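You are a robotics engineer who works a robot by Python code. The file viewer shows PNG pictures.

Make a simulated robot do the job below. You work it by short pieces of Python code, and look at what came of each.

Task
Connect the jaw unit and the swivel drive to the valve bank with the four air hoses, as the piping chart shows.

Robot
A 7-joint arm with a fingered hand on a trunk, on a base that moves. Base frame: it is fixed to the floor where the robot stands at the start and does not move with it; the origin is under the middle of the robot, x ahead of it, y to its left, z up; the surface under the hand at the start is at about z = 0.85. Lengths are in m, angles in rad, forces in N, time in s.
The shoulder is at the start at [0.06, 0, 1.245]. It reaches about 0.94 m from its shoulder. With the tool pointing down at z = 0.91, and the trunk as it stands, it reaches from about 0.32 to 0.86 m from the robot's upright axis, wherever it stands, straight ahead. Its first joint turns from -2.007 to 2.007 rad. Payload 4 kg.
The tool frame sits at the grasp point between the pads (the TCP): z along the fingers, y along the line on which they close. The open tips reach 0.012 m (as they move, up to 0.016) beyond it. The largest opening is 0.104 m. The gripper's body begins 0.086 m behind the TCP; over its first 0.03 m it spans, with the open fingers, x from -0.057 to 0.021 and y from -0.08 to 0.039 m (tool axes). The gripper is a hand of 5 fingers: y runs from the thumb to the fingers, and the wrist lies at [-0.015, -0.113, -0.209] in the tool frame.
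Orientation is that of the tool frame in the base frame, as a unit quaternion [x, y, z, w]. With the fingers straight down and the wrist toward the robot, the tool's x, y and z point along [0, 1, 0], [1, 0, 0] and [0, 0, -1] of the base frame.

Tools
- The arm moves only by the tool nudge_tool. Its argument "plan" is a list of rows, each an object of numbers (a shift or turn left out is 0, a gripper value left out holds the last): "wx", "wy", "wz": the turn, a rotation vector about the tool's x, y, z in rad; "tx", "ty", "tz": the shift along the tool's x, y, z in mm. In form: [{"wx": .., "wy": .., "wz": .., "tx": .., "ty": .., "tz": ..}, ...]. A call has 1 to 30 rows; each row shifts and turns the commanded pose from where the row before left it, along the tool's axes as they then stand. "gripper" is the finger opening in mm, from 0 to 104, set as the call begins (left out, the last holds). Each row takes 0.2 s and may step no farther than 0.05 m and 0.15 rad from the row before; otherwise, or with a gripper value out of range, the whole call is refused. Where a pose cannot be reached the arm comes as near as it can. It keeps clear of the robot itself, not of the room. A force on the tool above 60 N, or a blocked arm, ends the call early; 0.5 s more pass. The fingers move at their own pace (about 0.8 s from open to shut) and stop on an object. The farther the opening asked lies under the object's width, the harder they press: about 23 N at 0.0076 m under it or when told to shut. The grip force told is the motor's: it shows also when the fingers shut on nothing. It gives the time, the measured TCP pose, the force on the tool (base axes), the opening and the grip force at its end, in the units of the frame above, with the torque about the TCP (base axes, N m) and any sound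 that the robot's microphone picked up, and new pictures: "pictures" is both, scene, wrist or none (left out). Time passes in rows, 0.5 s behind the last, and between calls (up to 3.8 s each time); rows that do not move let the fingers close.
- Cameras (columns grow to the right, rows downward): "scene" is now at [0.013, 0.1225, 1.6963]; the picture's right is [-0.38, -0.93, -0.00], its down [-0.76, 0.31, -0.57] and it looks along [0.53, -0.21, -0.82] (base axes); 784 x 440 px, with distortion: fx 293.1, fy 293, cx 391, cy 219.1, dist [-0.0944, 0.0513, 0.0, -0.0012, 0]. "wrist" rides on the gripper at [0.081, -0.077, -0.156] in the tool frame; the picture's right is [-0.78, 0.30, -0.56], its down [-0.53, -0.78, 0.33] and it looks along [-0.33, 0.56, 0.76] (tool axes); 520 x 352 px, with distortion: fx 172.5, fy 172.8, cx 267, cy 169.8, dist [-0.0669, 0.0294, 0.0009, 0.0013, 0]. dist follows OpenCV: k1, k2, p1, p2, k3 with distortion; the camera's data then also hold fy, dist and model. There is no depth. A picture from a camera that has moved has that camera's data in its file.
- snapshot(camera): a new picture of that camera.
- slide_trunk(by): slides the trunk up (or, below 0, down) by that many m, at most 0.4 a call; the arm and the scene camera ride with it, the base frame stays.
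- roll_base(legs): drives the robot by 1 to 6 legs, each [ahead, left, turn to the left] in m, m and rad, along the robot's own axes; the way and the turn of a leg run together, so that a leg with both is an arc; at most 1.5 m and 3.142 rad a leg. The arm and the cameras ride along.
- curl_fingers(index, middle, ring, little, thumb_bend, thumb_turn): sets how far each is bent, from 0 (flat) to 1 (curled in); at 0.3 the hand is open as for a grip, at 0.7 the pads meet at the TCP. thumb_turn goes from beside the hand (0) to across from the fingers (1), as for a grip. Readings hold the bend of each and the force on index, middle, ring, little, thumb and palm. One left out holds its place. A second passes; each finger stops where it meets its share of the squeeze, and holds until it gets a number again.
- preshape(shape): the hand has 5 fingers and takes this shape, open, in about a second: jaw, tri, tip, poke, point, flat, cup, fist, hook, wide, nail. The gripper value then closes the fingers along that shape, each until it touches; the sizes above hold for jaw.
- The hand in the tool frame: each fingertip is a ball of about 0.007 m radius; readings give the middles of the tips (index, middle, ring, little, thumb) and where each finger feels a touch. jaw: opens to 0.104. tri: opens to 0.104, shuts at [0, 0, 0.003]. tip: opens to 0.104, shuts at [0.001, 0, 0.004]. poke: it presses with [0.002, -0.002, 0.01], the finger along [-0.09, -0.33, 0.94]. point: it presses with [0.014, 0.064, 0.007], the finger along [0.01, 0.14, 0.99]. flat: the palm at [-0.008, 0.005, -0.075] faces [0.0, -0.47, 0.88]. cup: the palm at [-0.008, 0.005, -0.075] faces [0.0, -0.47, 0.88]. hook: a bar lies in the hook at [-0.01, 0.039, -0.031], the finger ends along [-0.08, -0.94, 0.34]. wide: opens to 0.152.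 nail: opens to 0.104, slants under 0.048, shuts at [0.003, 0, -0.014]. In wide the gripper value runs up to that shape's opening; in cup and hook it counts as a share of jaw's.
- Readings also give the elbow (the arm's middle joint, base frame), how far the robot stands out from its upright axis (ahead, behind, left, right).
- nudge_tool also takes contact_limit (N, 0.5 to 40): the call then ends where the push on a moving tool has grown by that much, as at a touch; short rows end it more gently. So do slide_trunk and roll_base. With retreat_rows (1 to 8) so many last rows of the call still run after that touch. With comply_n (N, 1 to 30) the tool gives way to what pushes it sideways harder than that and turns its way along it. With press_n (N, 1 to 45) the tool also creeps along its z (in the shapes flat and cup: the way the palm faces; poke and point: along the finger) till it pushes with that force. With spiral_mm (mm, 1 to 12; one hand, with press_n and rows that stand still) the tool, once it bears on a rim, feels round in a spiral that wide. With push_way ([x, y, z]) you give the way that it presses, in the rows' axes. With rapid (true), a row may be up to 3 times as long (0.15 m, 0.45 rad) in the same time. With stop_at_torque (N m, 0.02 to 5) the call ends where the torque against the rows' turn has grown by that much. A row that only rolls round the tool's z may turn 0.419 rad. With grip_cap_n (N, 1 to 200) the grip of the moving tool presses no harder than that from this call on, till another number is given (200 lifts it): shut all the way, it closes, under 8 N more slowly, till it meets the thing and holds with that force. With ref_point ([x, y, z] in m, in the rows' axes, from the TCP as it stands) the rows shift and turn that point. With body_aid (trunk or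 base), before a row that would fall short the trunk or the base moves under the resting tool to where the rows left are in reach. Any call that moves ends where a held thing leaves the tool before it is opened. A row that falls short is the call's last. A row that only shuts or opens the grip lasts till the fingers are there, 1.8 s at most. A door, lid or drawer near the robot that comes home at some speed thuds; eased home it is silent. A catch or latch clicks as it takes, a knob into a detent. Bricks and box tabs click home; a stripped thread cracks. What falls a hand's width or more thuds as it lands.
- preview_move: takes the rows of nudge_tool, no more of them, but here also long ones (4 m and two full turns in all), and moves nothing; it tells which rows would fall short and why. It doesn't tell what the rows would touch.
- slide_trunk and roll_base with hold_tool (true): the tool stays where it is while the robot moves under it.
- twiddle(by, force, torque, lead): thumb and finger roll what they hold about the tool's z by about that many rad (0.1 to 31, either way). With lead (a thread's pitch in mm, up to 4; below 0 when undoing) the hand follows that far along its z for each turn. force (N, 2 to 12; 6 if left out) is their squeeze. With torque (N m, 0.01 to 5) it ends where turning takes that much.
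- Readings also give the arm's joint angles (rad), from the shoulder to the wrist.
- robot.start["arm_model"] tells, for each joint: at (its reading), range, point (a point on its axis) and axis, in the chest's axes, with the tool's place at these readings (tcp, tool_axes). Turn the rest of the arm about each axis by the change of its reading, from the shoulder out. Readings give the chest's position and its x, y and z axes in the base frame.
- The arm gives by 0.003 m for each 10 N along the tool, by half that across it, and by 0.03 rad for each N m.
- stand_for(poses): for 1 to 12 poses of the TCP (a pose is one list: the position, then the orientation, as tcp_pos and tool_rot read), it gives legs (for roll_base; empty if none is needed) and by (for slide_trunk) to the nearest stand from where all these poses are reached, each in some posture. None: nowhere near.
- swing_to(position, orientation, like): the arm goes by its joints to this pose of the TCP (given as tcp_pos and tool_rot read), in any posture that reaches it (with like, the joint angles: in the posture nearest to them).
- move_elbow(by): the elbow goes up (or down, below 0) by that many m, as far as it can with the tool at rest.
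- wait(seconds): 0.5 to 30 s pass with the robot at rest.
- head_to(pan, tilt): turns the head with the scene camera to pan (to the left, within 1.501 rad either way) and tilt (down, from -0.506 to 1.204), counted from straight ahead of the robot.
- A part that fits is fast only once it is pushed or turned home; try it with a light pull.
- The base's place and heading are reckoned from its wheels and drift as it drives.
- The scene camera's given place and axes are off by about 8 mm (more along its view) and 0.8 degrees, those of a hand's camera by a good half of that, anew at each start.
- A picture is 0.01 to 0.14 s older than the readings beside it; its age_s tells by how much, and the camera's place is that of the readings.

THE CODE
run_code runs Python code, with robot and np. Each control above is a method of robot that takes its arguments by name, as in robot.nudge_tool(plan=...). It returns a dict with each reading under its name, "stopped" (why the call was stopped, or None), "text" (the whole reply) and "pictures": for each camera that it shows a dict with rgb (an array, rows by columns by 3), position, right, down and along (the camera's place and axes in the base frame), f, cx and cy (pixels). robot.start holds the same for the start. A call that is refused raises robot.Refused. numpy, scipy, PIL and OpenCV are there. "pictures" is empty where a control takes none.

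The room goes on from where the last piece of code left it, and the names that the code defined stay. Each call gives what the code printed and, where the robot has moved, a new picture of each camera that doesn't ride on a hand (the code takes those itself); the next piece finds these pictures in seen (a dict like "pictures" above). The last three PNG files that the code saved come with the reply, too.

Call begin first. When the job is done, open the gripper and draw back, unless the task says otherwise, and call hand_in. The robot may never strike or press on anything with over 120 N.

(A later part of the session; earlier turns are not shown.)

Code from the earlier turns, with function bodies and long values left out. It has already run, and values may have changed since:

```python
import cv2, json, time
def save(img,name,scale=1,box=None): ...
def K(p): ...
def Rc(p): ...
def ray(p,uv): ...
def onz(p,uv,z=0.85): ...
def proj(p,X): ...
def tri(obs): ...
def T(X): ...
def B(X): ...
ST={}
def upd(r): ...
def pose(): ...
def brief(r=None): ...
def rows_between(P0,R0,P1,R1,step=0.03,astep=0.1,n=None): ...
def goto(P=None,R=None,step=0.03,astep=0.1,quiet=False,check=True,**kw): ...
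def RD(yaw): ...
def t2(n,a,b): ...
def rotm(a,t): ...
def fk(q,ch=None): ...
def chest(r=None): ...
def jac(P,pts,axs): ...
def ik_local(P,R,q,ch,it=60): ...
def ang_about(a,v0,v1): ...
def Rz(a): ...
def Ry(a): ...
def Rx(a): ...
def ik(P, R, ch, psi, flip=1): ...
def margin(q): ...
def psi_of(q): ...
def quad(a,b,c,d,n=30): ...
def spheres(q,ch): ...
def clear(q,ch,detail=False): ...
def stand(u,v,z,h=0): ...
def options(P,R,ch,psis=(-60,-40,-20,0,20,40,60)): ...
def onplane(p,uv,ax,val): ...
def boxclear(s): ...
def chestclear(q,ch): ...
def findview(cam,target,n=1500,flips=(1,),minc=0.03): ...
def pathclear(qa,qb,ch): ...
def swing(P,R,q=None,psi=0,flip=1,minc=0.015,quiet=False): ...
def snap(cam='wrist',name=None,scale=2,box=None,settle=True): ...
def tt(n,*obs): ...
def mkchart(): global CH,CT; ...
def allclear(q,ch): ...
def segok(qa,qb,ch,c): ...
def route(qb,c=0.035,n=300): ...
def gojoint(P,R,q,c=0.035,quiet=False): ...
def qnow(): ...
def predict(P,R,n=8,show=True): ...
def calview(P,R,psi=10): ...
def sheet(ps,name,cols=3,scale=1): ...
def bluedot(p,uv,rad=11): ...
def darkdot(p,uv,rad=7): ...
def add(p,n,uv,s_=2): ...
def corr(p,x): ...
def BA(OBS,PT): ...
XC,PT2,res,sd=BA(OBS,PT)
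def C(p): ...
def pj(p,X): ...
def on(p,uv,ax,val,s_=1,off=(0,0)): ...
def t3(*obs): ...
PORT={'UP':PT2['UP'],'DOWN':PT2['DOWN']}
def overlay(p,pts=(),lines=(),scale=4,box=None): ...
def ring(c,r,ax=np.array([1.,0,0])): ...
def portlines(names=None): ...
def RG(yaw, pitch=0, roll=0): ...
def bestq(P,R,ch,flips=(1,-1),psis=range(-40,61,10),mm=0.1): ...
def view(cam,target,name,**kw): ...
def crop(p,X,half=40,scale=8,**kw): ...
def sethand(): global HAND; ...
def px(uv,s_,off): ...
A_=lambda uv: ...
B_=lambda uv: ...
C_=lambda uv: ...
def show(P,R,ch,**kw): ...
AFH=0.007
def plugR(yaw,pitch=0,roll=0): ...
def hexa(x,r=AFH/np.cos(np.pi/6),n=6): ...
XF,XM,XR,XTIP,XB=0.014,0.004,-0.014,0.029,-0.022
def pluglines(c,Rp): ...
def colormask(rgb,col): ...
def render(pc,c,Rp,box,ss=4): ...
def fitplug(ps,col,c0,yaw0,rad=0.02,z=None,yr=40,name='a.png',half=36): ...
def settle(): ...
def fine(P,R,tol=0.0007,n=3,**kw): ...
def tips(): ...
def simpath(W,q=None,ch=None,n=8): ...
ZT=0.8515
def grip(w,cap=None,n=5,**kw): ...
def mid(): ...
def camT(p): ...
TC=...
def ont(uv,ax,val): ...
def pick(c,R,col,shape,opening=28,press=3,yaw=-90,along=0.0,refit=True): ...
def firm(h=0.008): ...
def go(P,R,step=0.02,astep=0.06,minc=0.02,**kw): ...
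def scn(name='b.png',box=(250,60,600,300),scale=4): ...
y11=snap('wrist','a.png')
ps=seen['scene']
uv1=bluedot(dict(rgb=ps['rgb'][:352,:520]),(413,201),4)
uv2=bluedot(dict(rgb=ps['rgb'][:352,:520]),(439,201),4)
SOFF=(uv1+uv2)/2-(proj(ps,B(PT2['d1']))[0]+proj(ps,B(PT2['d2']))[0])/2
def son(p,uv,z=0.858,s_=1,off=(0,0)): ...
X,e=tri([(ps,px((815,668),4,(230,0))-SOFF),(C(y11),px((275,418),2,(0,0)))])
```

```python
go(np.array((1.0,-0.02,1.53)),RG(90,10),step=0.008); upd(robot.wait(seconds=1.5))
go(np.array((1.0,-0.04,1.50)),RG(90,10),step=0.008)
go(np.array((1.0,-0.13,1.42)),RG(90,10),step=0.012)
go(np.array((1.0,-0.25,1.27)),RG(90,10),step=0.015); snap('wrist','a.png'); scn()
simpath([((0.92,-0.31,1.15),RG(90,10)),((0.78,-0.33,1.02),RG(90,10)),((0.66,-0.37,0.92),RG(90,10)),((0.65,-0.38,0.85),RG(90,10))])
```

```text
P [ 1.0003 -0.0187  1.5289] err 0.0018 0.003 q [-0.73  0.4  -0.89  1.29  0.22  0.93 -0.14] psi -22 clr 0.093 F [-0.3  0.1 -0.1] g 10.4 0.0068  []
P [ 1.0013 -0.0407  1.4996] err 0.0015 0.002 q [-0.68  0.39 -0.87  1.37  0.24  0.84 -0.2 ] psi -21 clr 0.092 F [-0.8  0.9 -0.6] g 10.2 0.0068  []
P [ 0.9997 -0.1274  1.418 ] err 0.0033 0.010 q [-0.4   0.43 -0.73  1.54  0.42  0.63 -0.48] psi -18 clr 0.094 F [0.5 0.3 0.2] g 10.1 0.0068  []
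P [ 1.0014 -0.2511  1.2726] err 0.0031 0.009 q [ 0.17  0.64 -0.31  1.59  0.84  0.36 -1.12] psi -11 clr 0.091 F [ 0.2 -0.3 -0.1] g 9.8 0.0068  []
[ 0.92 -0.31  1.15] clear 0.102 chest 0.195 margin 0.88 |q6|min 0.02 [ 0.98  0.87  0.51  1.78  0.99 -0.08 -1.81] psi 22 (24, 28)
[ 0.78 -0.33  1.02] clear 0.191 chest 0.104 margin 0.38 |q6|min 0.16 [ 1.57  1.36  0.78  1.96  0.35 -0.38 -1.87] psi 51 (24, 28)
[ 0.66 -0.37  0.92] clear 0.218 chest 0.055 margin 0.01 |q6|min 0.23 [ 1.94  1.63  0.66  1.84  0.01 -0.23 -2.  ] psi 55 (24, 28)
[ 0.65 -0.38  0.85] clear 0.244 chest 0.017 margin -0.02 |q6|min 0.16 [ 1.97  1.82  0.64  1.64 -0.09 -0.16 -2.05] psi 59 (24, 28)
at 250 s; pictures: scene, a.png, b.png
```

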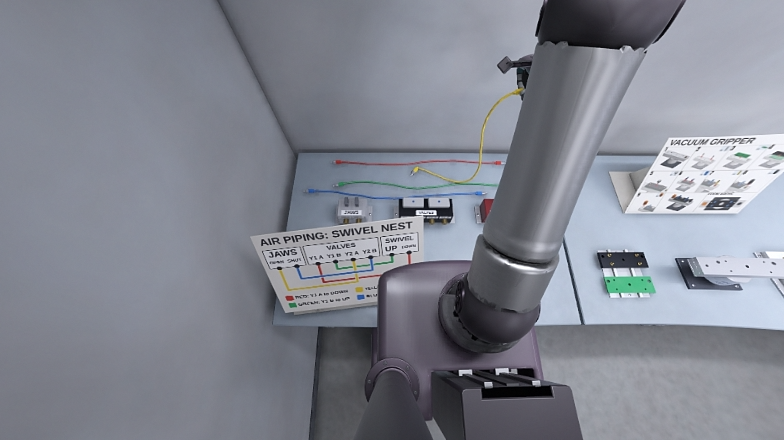

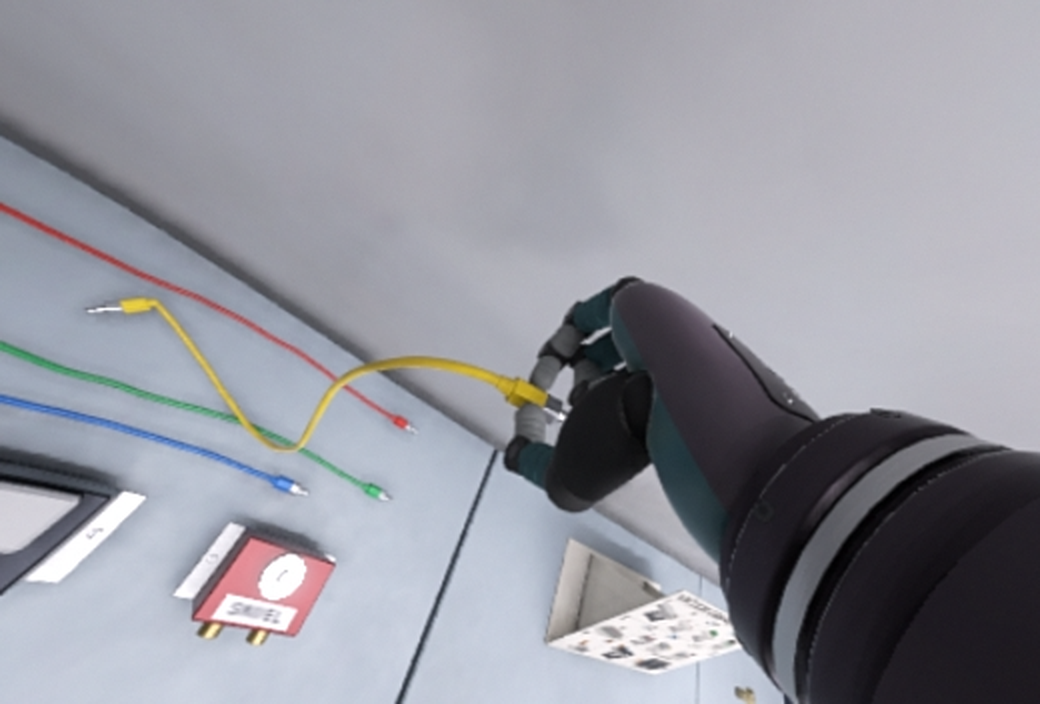

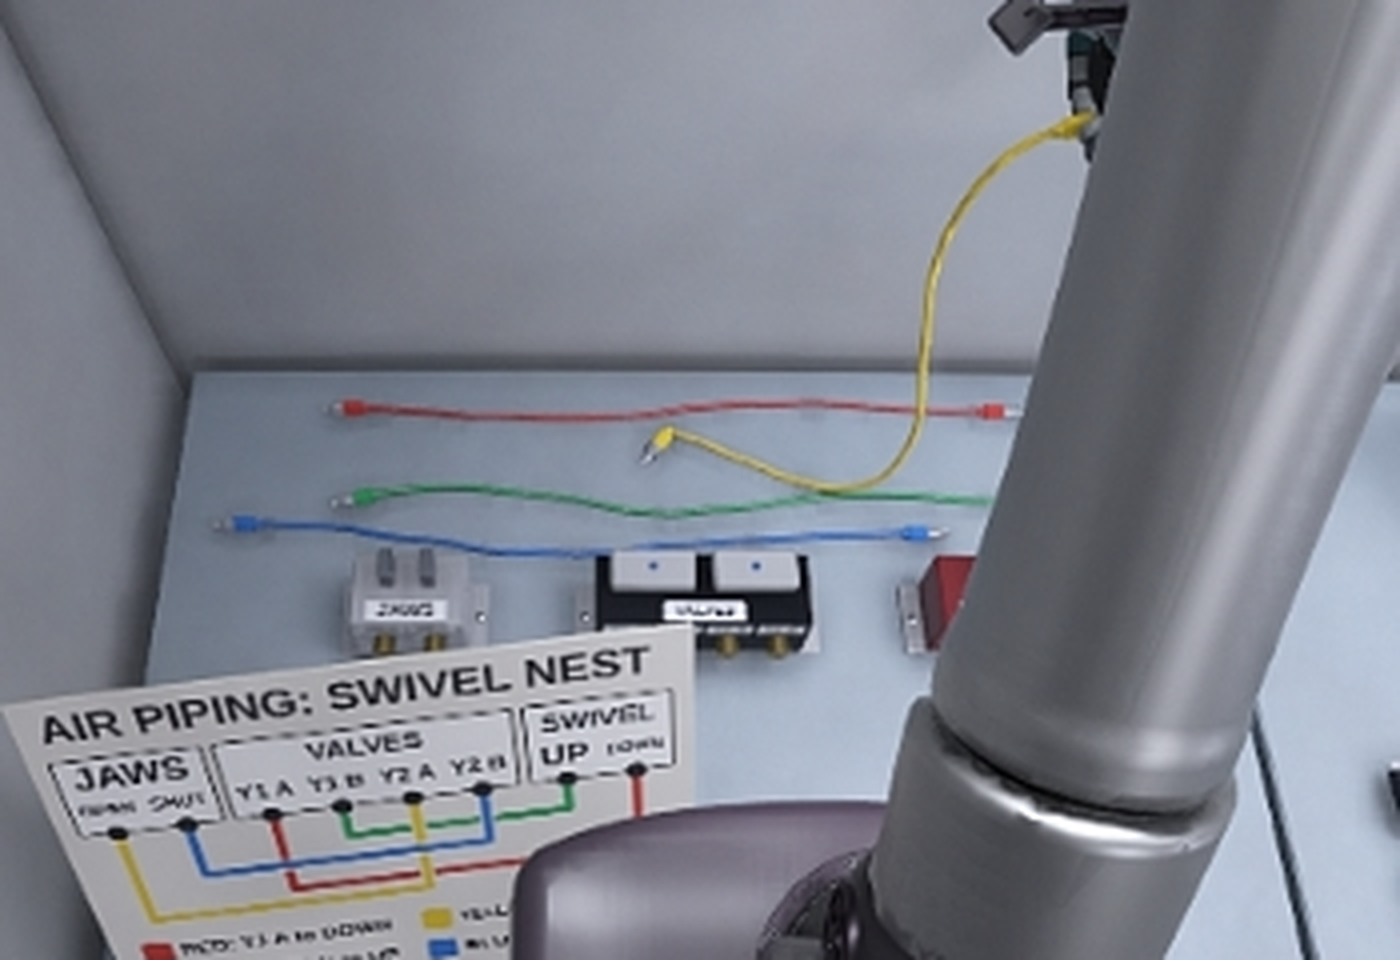

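```python
go(np.array((0.98,-0.42,1.2)),RG(80,5),step=0.015)
go(np.array((0.97,-0.50,1.17)),RG(80,5),step=0.01); snap('wrist','a.png'); scn()
```

```text
P [ 0.9813 -0.4197  1.198 ] err 0.0024 0.012 q [ 0.55  0.92 -0.22  1.31  0.98  0.46 -1.28] psi -10 clr 0.111 F [-0.3 -0.6  0. ] g 9.9 0.0068  []
P [ 0.9697 -0.4996  1.1698] err 0.0005 0.010 q [ 0.69  1.08 -0.21  1.09  0.96  0.55 -1.3 ] psi -11 clr 0.123 F [ 1.   0.2 -0.7] g 10.1 0.0068  []
at 257 s; pictures: scene, a.png, b.png
```

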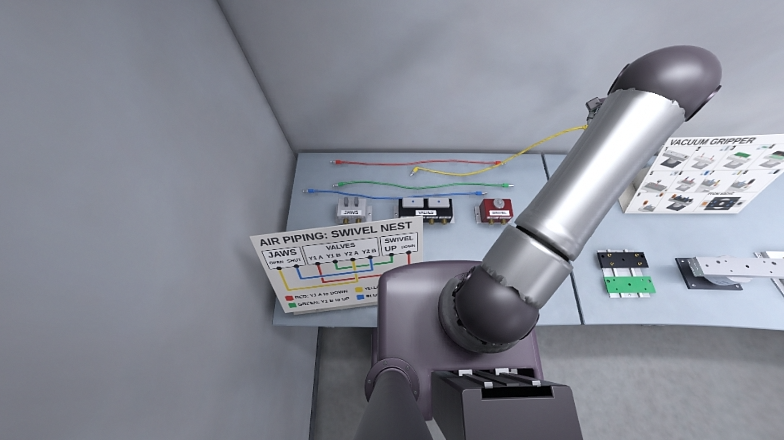

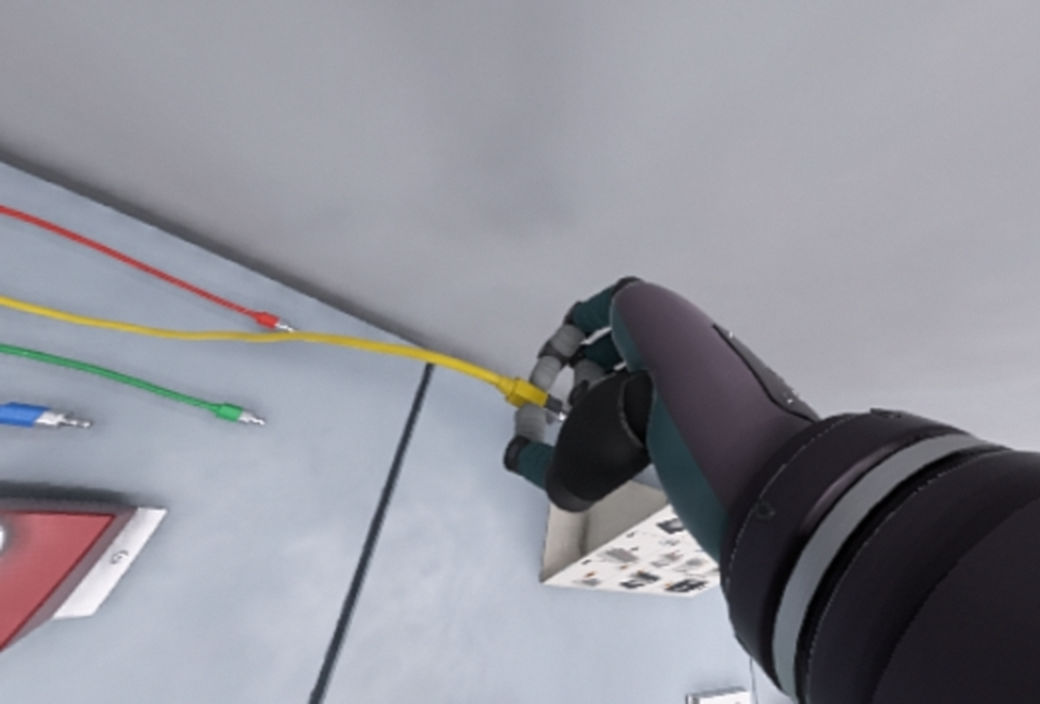

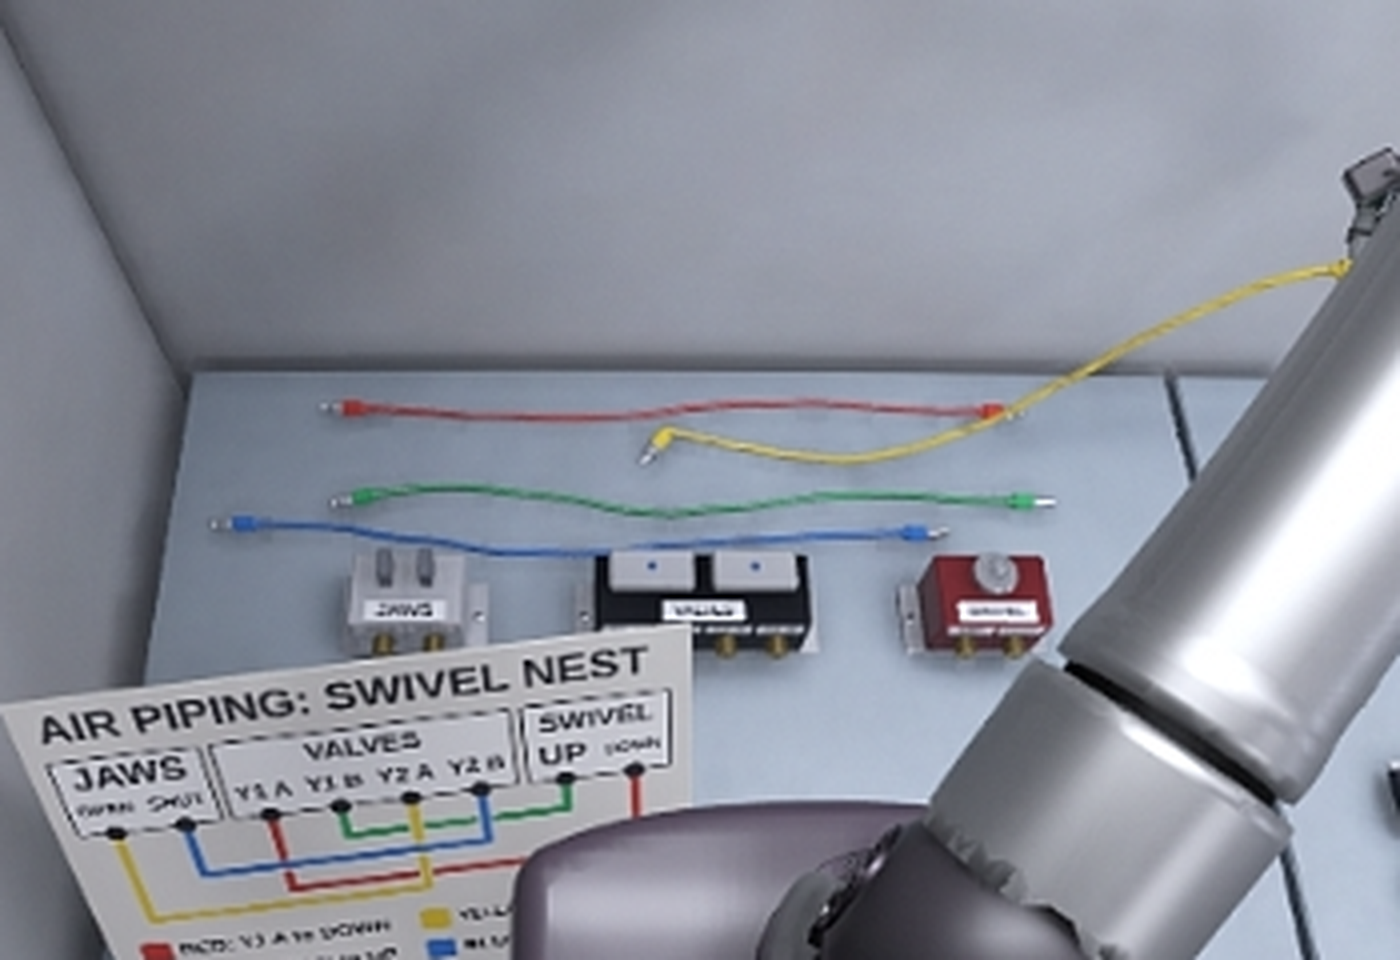

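```python
go(np.array((0.97,-0.55,1.17)),RG(80,5),step=0.008); scn('a.png',(380,130,560,220),7)
go(np.array((0.97,-0.575,1.17)),RG(80,5),step=0.008); scn('b.png',(380,130,560,220),7)
```

```text
P [ 0.9697 -0.5507  1.1667] err 0.0034 0.005 q [ 0.75  1.2  -0.25  0.87  0.91  0.67 -1.24] psi -13 clr 0.122 F [-0.4 -0.2  1. ] g 10.1 0.0068  []
P [ 0.9687 -0.5753  1.1733] err 0.0036 0.004 q [ 0.78  1.25 -0.27  0.74  0.88  0.74 -1.19] psi -15 clr 0.124 F [ 0.1 -0.3 -1.2] g 10.1 0.0068  []
at 260 s; pictures: scene, a.png, b.png
```

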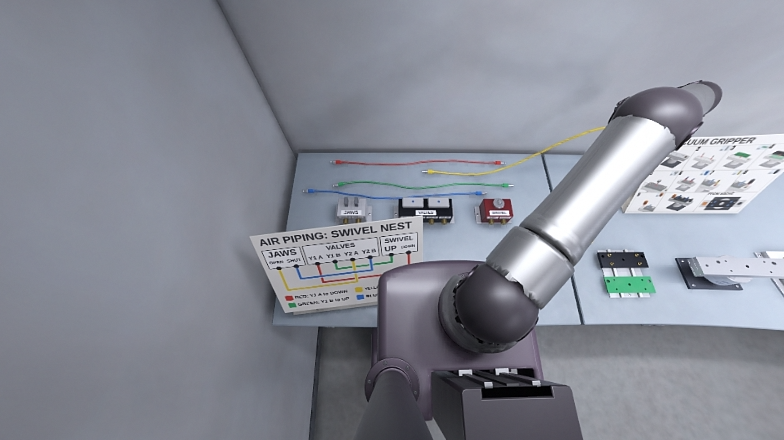

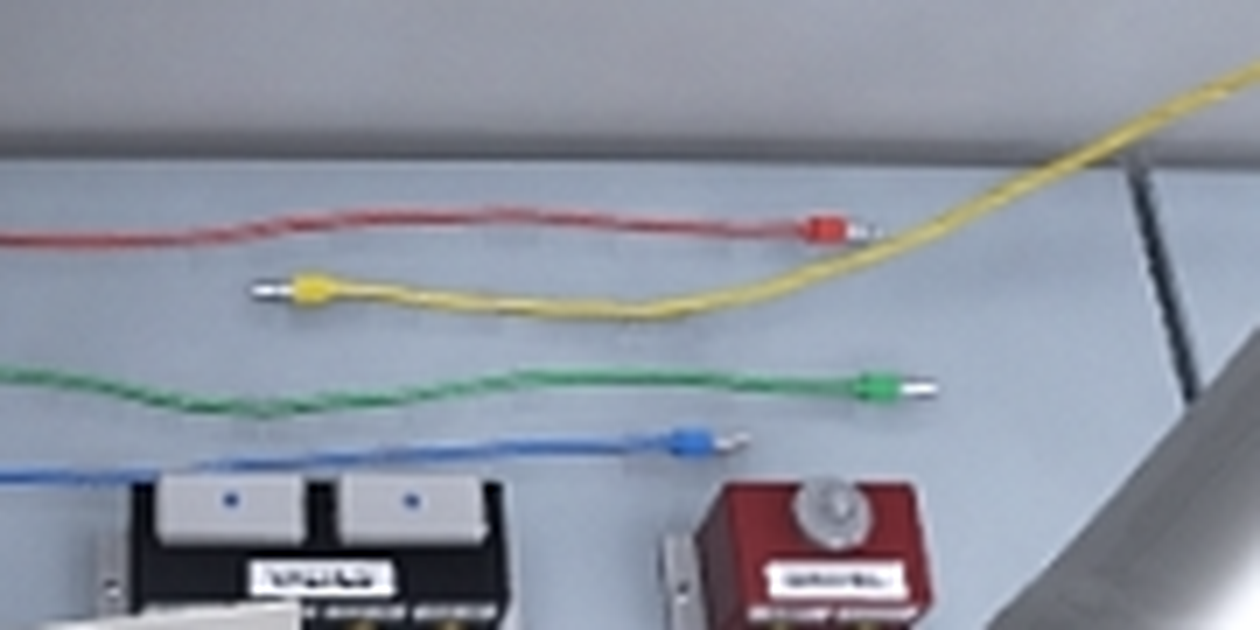

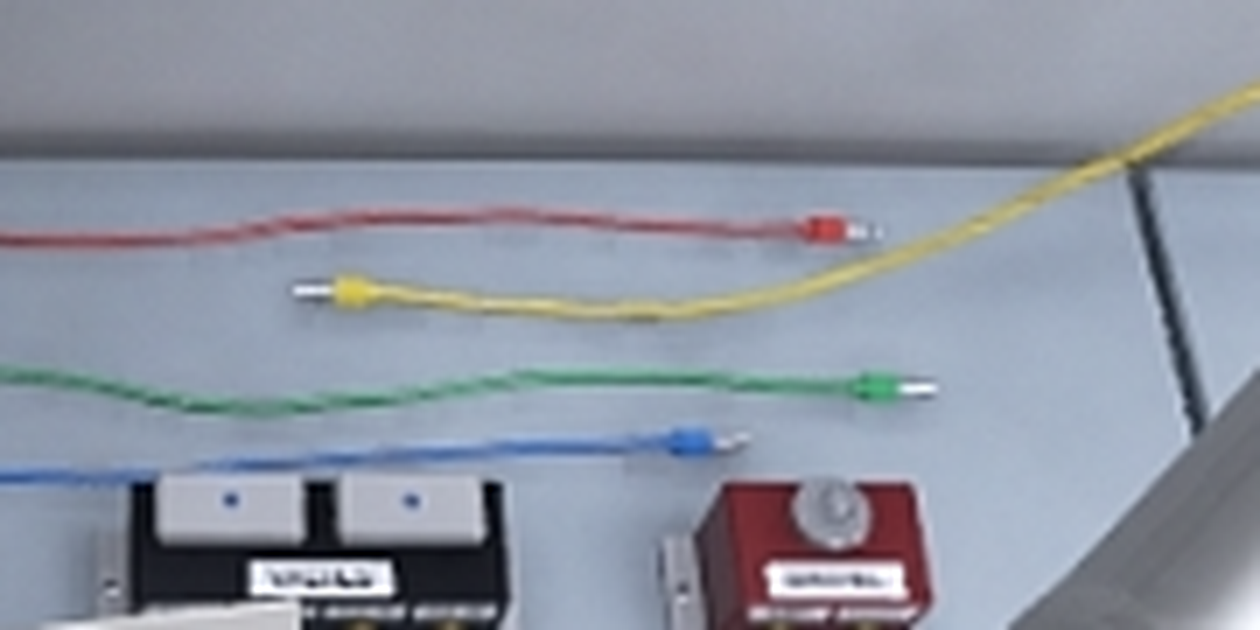

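```python
for yw in (60,90,120):
    print(yw); options((0.68,-0.34,0.85),RG(yw,10),chest(),(0,20,40))
    print([round(chestclear(ik(np.array((0.68,-0.34,0.85)),RG(yw,10),chest(),np.radians(ps_),1),chest()),3) for ps_ in (0,20,40)])
simpath([((0.9,-0.42,1.2),RG(80,5)),((0.78,-0.30,1.12),RG(80,5)),((0.70,-0.28,1.0),RG(80,5)),((0.69,-0.34,0.9),RG(85,10)),((0.69,-0.36,0.85),RG(90,10))])
```

```text
60
   -1 0 [ 0.95  1.6  -0.    1.79 -0.15 -0.91 -0.35] m0.86 (np.float64(0.205), 24, np.float64(0.412), 37)
   -1 20 [ 1.22  1.63  0.21  1.79 -0.15 -0.87 -0.69] m0.73 (np.float64(0.205), 24, np.float64(0.412), 37)
   -1 40 [ 1.48  1.71  0.4   1.79 -0.13 -0.83 -1.05] m0.47 (np.float64(0.205), 24, np.float64(0.412), 37)
[np.float64(0.052), np.float64(0.055), np.float64(0.049)]
90
   1 0 [ 1.13  1.58 -0.    1.71  2.38  0.77  2.68] m0.32 (np.float64(0.212), 24, np.float64(0.413), 28)
   1 20 [1.39 1.61 0.22 1.71 2.38 0.59 2.38] m0.48 (np.float64(0.212), 24, np.float64(0.413), 28)
   1 40 [1.64 1.7  0.43 1.71 2.53 0.42 1.96] m0.31 (np.float64(0.212), 24, np.float64(0.413), 28)
   -1 0 [ 1.13  1.58 -0.    1.71 -0.77 -0.77 -0.46] m0.82 (np.float64(0.212), 24, np.float64(0.413), 28)
   -1 20 [ 1.39  1.61  0.22  1.71 -0.76 -0.59 -0.76] m0.56 (np.float64(0.212), 24, np.float64(0.413), 28)
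   -1 40 [ 1.64  1.7   0.43  1.71 -0.61 -0.42 -1.19] m0.31 (np.float64(0.212), 24, np.float64(0.413), 28)
[np.float64(0.06), np.float64(0.065), np.float64(0.052)]
120
   1 0 [1.19 1.57 0.   1.56 1.65 0.67 2.87] m0.13 (np.float64(0.262), 24, np.float64(0.409), 29)
   1 20 [1.44 1.6  0.25 1.56 1.38 0.42 2.9 ] m0.11 (np.float64(0.262), 24, np.float64(0.409), 29)
   -1 0 [ 1.19  1.57  0.    1.56 -1.49 -0.67 -0.27] m0.76 (np.float64(0.262), 24, np.float64(0.409), 29)
   -1 20 [ 1.44  1.6   0.25  1.56 -1.76 -0.42 -0.25] m0.52 (np.float64(0.262), 24, np.float64(0.409), 29)
   -1 40 [ 1.67  1.69  0.48  1.56 -2.38 -0.2   0.14] m0.29 (np.float64(0.262), 24, np.float64(0.409), 29)
[np.float64(0.065), np.float64(0.068), np.float64(0.053)]
[ 0.9  -0.42  1.2 ] clear 0.132 chest 0.143 margin 0.85 |q6|min 0.36 [ 0.75  0.78 -0.05  1.58  1.06  0.36 -1.56] psi -2 (0, 37)
[ 0.78 -0.3   1.12] clear 0.200 chest 0.096 margin 0.31 |q6|min 0.12 [ 1.65  1.14  1.    2.15  0.79 -0.49 -1.93] psi 52 (24, 37)
[ 0.7  -0.28  1.  ] clear 0.162 chest 0.027 margin 0.07 |q6|min 0.52 [ 1.88  1.56  0.8   2.18  0.26 -0.61 -1.93] psi 65 (24, 37)
[ 0.69 -0.34  0.9 ] clear 0.167 chest 0.032 margin 0.06 |q6|min 0.43 [ 1.9   1.76  0.69  1.86  0.05 -0.43 -2.02] psi 64 (24, 37)
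[ 0.69 -0.36  0.85] clear 0.211 chest 0.018 margin 0.06 |q6|min 0.26 [ 1.88  1.85  0.67  1.65 -0.02 -0.26 -2.06] psi 63 (24, 28)
at 260 s; pictures: none, as the robot has not moved
```

```python
W=[((0.9,-0.44,1.2),RG(60,5)),((0.79,-0.32,1.12),RG(55,5)),((0.70,-0.29,1.0),RG(55,5)),((0.67,-0.34,0.9),RG(55,10))]
simpath(W)
for P_,R_ in W: go(np.array(P_),R_,step=0.015)
snap('wrist','a.png'); scn('b.png',(300,120,620,320))
```

```text
[ 0.9  -0.44  1.2 ] clear 0.132 chest 0.144 margin 0.86 |q6|min 0.23 [ 0.57  0.79 -0.25  1.58  1.04  0.23 -1.14] psi -10 (0, 37)
[ 0.79 -0.32  1.12] clear 0.207 chest 0.118 margin 0.52 |q6|min 0.02 [ 1.23  0.88  0.64  2.13  0.68 -0.56 -1.09] psi 28 (24, 37)
[ 0.7  -0.29  1.  ] clear 0.160 chest 0.024 margin 0.44 |q6|min 0.61 [ 1.41  1.31  0.52  2.21  0.15 -0.91 -0.94] psi 39 (24, 37)
[ 0.67 -0.34  0.9 ] clear 0.165 chest 0.025 margin 0.47 |q6|min 0.90 [ 1.44  1.56  0.38  1.94 -0.03 -0.9  -0.95] psi 35 (24, 37)
P [ 0.9031 -0.4379  1.1983] err 0.0041 0.007 q [ 0.55  0.79 -0.26  1.58  1.03  0.24 -1.11] psi -11 clr 0.192 F [ 0.   1.  -0.4] g 10.1 0.0068  []
P [ 0.7885 -0.3204  1.1214] err 0.0021 0.005 q [ 1.21  0.86  0.61  2.13  0.67 -0.54 -1.06] psi 26 clr 0.221 F [0.7 0.3 0.5] g 10.0 0.0068  []
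P [ 0.6997 -0.2899  1.0004] err 0.0005 0.005 q [ 1.39  1.3   0.51  2.21  0.14 -0.9  -0.91] psi 37 clr 0.160 F [-0.2 -0.4  0.8] g 10.8 0.0068  []
P [ 0.6687 -0.3401  0.9008] err 0.0016 0.006 q [ 1.41  1.56  0.36  1.93 -0.04 -0.9  -0.91] psi 33 clr 0.199 F [ 0.5 -0.3  0.2] g 9.7 0.0068  []
at 272 s; pictures: scene, a.png, b.png
```

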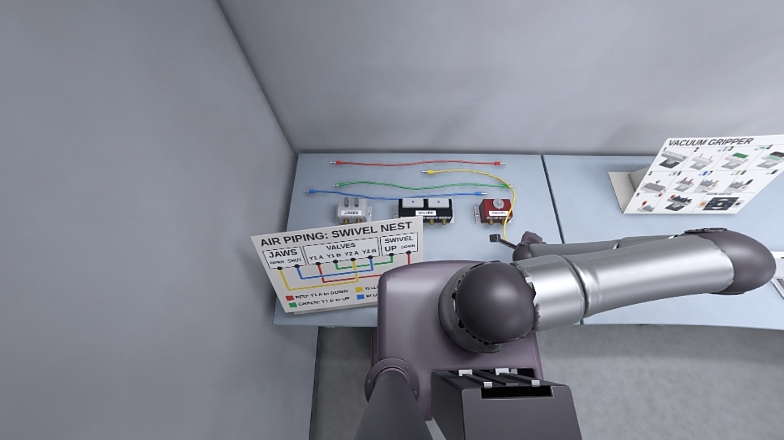

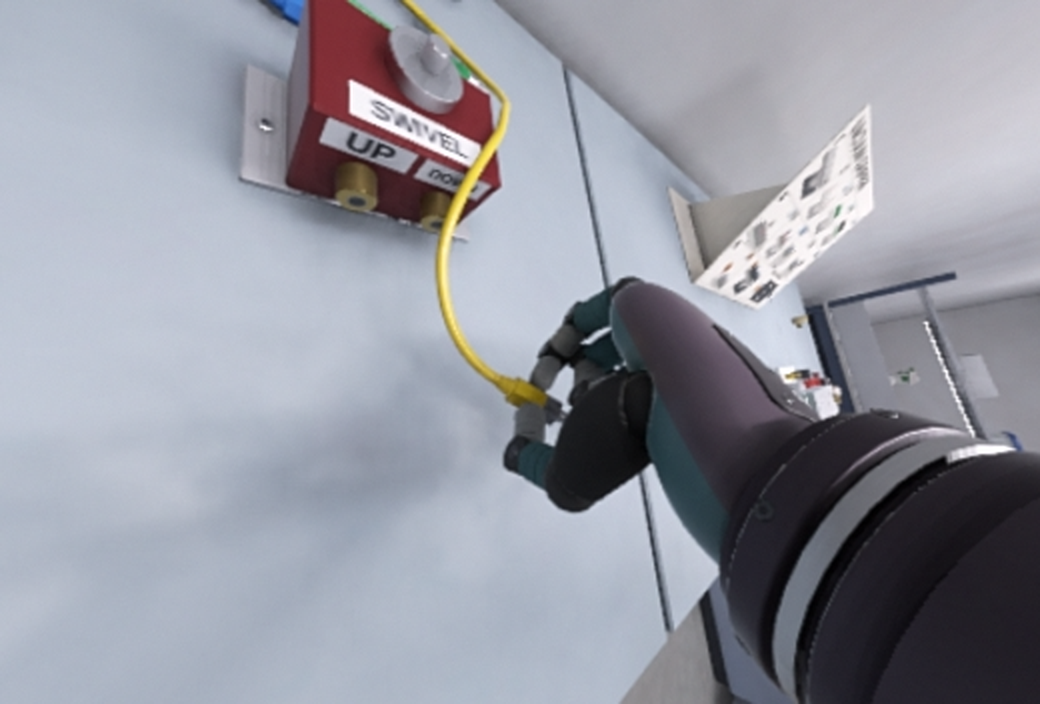

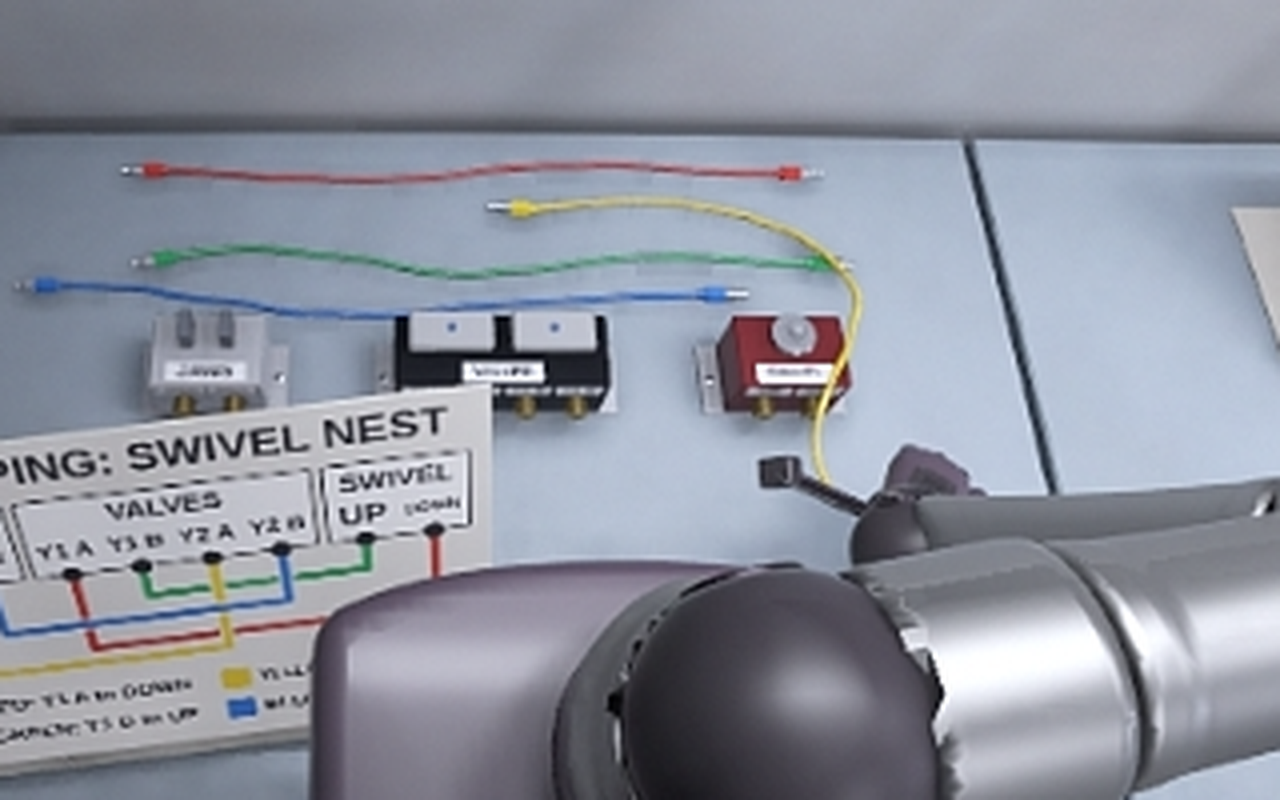

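```python
def putdown(open_=30,up=0.06):
    P0,R0=pose(); m=mid(); zt=ZT+0.009-(R0@m)[2]
    if P0[2]>zt+0.015: goto([P0[0],P0[1],zt+0.012],R0,step=0.01,quiet=True)
    r=goto([P0[0],P0[1],zt],R0,step=0.003,contact_limit=3,quiet=True)
    grip(open_); P0,R0=pose(); goto(P0+[0,0,up],R0,step=0.012,quiet=True); sethand()
putdown(); snap('wrist','a.png')
P0,R0=pose(); go(P0+[0.08,0.05,0.14],R0)
cy=np.array([1.016,-0.047,0.8585]); Ra=RG(90,18)
print(show(cy,Ra,chest()))
for ps_ in (0,20,40): print(ps_, ik(cy,Ra,chest(),np.radians(ps_),-1))
for ro in (0,15):
    for ps_ in (0,20,40,60): 
        q=ik(PORT['OPEN']+[-0.047,0,-0.012],RG(0,18,ro),chest(),np.radians(ps_),-1); print(ro,ps_,q if q is None else (q.round(2),clear(q,chest(),True)))
```

```text
t 274.3 P [ 0.6705 -0.3411  0.8507] x [ 0.57  0.81 -0.17] z [-0.09 -0.14 -0.99] F [ 0.  -0.1  0.2] w 0.0068 g 13.1 stop stopped in row 3: the force on the tool changed by as much as was asked; the commanded pose now lies on the row's line, as far along as the tool got
   q [1.395, 1.662, 0.332, 1.824, -0.089, -0.897, -0.88] elbow [ 0.498 -0.395  1.372] ff [14.2, 0.0, 0.0, 0.0, 12.0, 0.0] {'touch': [[0.0041, 0.0041, -0.0087], None, None, None, [0.0044, -0.01, -0.0113]], "joints allow a turn about the tool's z of": [1.047, -4.014], 'stopped in row 3': "the force on the tool changed by as much as was asked; the commanded pose now lies on the row's line, as far along as the tool got"}
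P [ 0.7503 -0.2885  1.0509] err 0.0022 0.000 q [ 1.19  1.09  0.59  2.22  0.48 -0.87 -0.98] psi 34 clr 0.159 F [-0.1  0.4 -0.2] g 0.1 0.0301  []
 c0.072 psi0 [-0.1  1.6  0.   1.2 -2.3  0.4  2.2] (16, 37) box0.029| c0.072 psi0 [-0.1  1.6  0.   1.2  0.9 -0.4 -0.9] (16, 37) box0.029|
0 [-0.1073  1.6035  0.      1.1901  0.8506 -0.4333 -0.9009]
20 [ 0.0859  1.6309  0.281   1.1901  0.8008 -0.5778 -1.1743]
40 [ 0.265   1.7101  0.5531  1.1901  0.7012 -0.7117 -1.4117]
0 0 (array([-0.88,  1.68,  0.  ,  0.84,  2.94, -1.31, -0.67]), (np.float64(0.033), 16, np.float64(0.087), 23))
0 20 (array([-0.73,  1.71,  0.3 ,  0.84,  2.59, -1.36, -0.54]), (np.float64(0.046), 16, np.float64(0.087), 23))
0 40 (array([-0.61,  1.77,  0.6 ,  0.84,  2.25, -1.46, -0.43]), (np.float64(0.052), 15, np.float64(0.087), 23))
0 60 (array([-0.5 ,  1.86,  0.89,  0.84,  1.93, -1.58, -0.36]), (np.float64(0.049), 14, np.float64(0.087), 23))
15 0 (array([-0.8 ,  1.54, -0.  ,  1.13,  3.04, -0.94, -0.82]), (np.float64(0.053), 17, np.float64(0.144), 23))
15 20 (array([-0.62,  1.57,  0.3 ,  1.13,  2.62, -1.  , -0.6 ]), (np.float64(0.065), 18, np.float64(0.144), 23))
15 40 (array([-0.45,  1.65,  0.59,  1.13,  2.24, -1.12, -0.44]), (np.float64(0.071), 17, np.float64(0.144), 23))
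15 60 (array([-0.31,  1.77,  0.86,  1.13,  1.91, -1.28, -0.34]), (np.float64(0.069), 16, np.float64(0.144), 23))
at 281 s; pictures: scene, a.png
```

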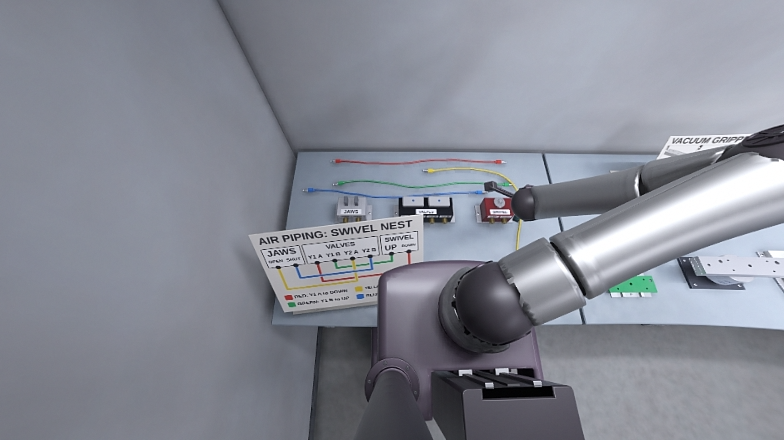

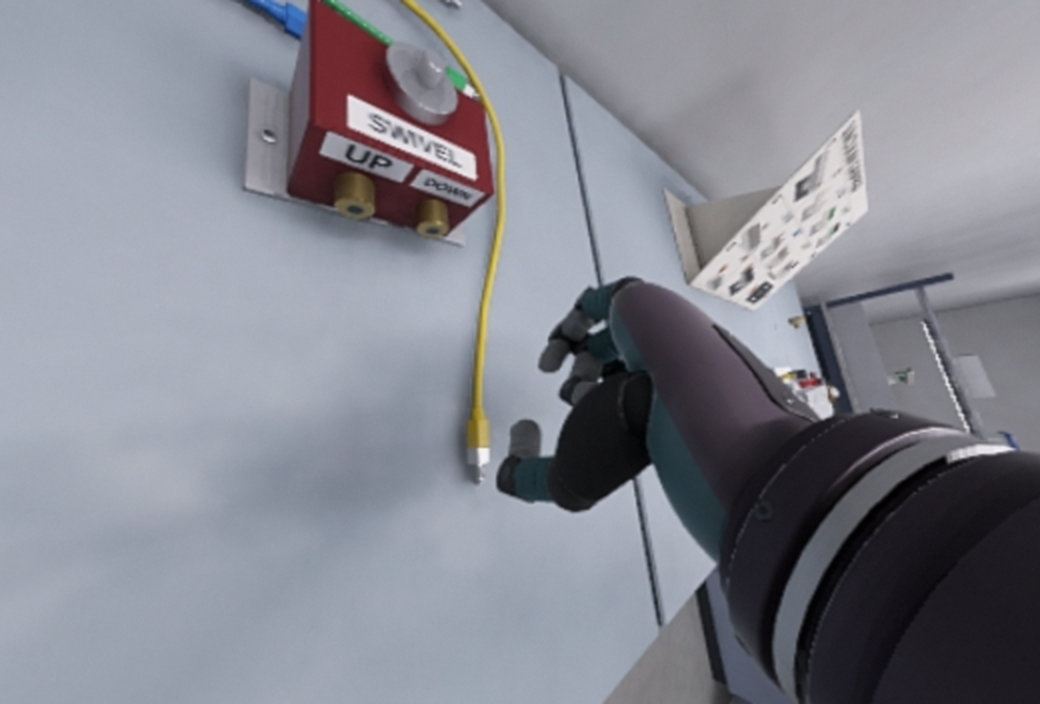

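```python
Ra=RG(95,15); Ph=cy+[0,0,0.05]
q=ik(Ph,Ra,chest(),np.radians(25),-1); gojoint(Ph,Ra,q)
p=snap('wrist','b.png'); c,y=fitplug([p],'yellow',cy,95,0.016)
```

```text
swing to [ 0.2   1.5   0.37  1.35  0.67 -0.54 -1.2 ] clear chart/wall, table, chest [0.073 0.047 0.07 ]
t 283.6 P [ 1.0158 -0.047   0.9086] x [-0.09  0.96 -0.26] z [ 0.02 -0.26 -0.96] F [-1.5  0.8 -0.5] w 0.0301 g 0.2 stop None
   q [0.229, 1.504, 0.401, 1.36, 0.677, -0.56, -1.243] elbow [ 0.777 -0.126  1.428] ff [0.0, 0.0, 0.1, 0.0, 0.0, 0.1] {}
yellow fit [ 1.0136 -0.0524  0.8585] yaw 93.6 cost -142
at 284 s; pictures: scene, b.png, a.png
```

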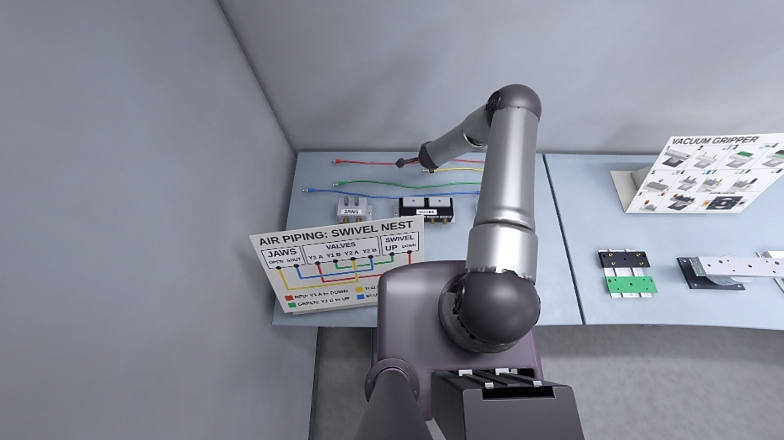

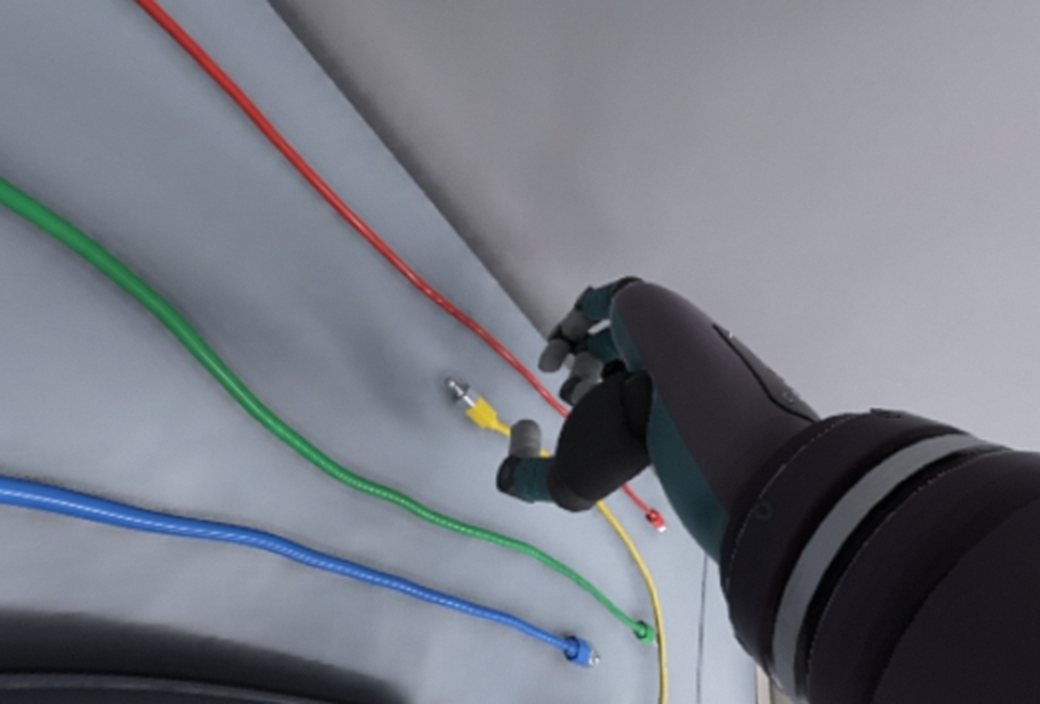

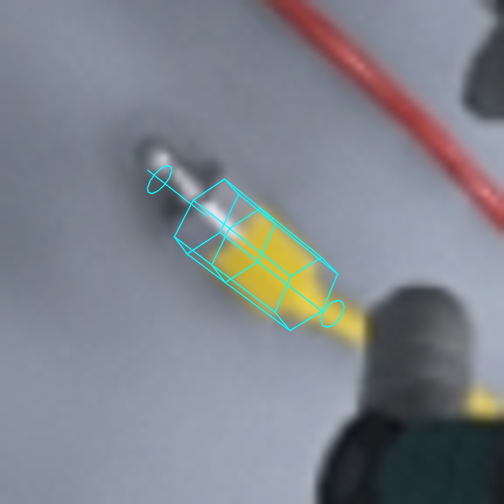

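```python
def manual(p,c,tip,boot,half=36,scale=7,z=None,name='a.png'):
    z=ZT+AFH if z is None else z
    x,y=np.round(pj(p,c)[0]).astype(int); off=(x-half,y-half)
    a=on(p,tip,2,z,scale,off); b=on(p,boot,2,z,scale,off); d=(a-b)/np.linalg.norm(a-b)
    yaw=np.degrees(np.arctan2(d[1],d[0])); cc=(a+b)/2-d*(XTIP-0.003+XB)/2
    print('len %.4f'%np.linalg.norm(a-b),cc,'yaw %.1f'%yaw)
    save(crop(p,cc,half,10,lines=pluglines(cc,plugR(yaw)))[0],name); return cc,yaw
c,y=manual(p,c,(157,159),(330,315))
```

```text
len 0.0501 [ 1.0145 -0.0511  0.8585] yaw 89.8
at 284 s; pictures: a.png
```

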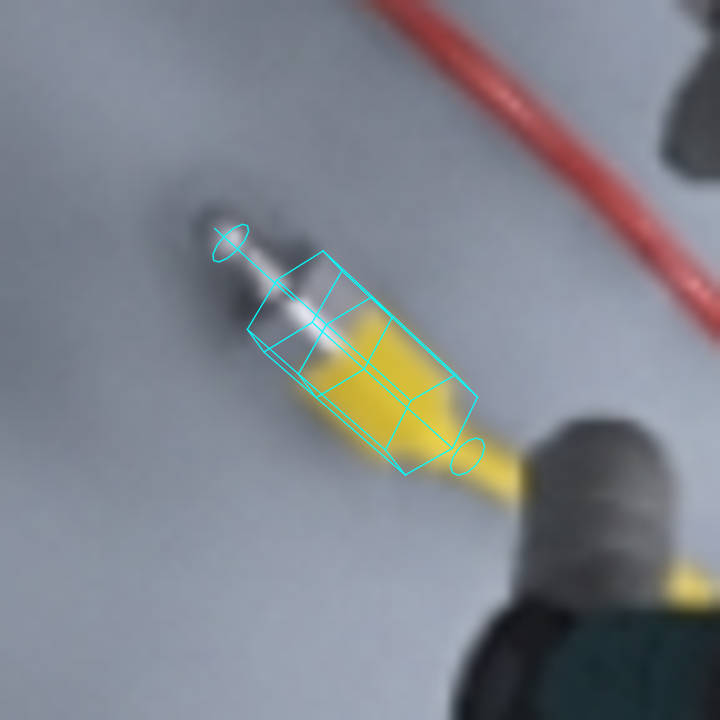

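```python
c=np.array([1.0138,-0.0502,0.8585]);y=88; Ra=RG(y,15)
pick(c,Ra,'yellow','nail',yaw=y,along=-0.002,refit=False)
firm(); h1=snap()
P0,R0=pose(); go(P0+[0,0,0.06],R0,step=0.01); h2=snap(); print(ST['r']['touch'],ST['r']['finger forces'])
HB=(232,168,292,228)
def tpj(X): return proj(TC,np.atleast_2d(X))
def inhand(p,c=None,Rp=None,scale=12,box=HB):
    im=overlay(p,scale=scale,box=box)
    f=lambda X:(tpj(X)-box[:2]+.5)*scale-.5
    if c is not None:
        for L in pluglines(c,Rp): cv2.polylines(im,[np.round(f(L)*16).astype(np.int32)],False,(0,255,255),1,cv2.LINE_AA,4)
    for t in p['r'].get('touch',[]) or []:
        if t: cv2.drawMarker(im,tuple(int(a) for a in f(t)[0]),(255,0,255),cv2.MARKER_CROSS,10,1)
    return im
sheet([inhand(h1),inhand(h2)],'a.png',2)
```

```text
t 294.0 P [ 1.0134 -0.0567  0.8452] x [ 0.04  0.97 -0.26] z [-0.01 -0.26 -0.97] F [0.5 0.  0.6] w 0.0275 g 0.1 stop stopped in row 9: the force on the tool changed by as much as was asked; the commanded pose now lies on the row's line, as far along as the tool got
   q [0.188, 1.677, 0.375, 1.176, 0.716, -0.588, -1.182] elbow [ 0.777 -0.112  1.364] ff [1.2, 0.0, 0.0, 0.1, 0.1, 0.1] {'touch': [[0.005, 0.0164, -0.0073], None, None, None, None], "joints allow a turn about the tool's z of": [1.222, -1.745], 'stopped in row 9': "the force on the tool changed by as much as was asked; the commanded pose now lies on the row's line, as far along as the tool got"}
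down [ 1.0353 -0.053   0.8577  0.9919 -0.0512  0.8585] [[0.005, 0.0178, -0.0076], None, None, None, None]
shut [ 1.0257 -0.052   0.857   0.9993 -0.0522  0.8588] 0.0115 [6.7, 0.0, 0.0, 0.0, 5.9, 0.1] [[0.0042, 0.0082, -0.0124], None, None, None, [0.0029, -0.0087, -0.0134]]
firm 10.1 [9.0, 0.0, 0.1, 0.0, 8.3, 0.1] [[0.0029, 0.0068, -0.0118], None, None, None, [0.0033, -0.0084, -0.0116]] [0.0027, 0.0109, -0.0142] [0.0022, -0.014, -0.0152]
P [ 1.012  -0.0583  0.9107] err 0.0004 0.002 q [ 0.21  1.48  0.38  1.37  0.78 -0.61 -1.2 ] psi 26 clr 0.080 F [ 0.5  0.2 -1. ] g 10.3 0.0095  []
[[0.0027, 0.0063, -0.0117], None, None, None, [0.0028, -0.0096, -0.0121]] [9.0, 0.0, 0.0, 0.0, 8.2, 0.1]
at 302 s; pictures: scene, a.png
```

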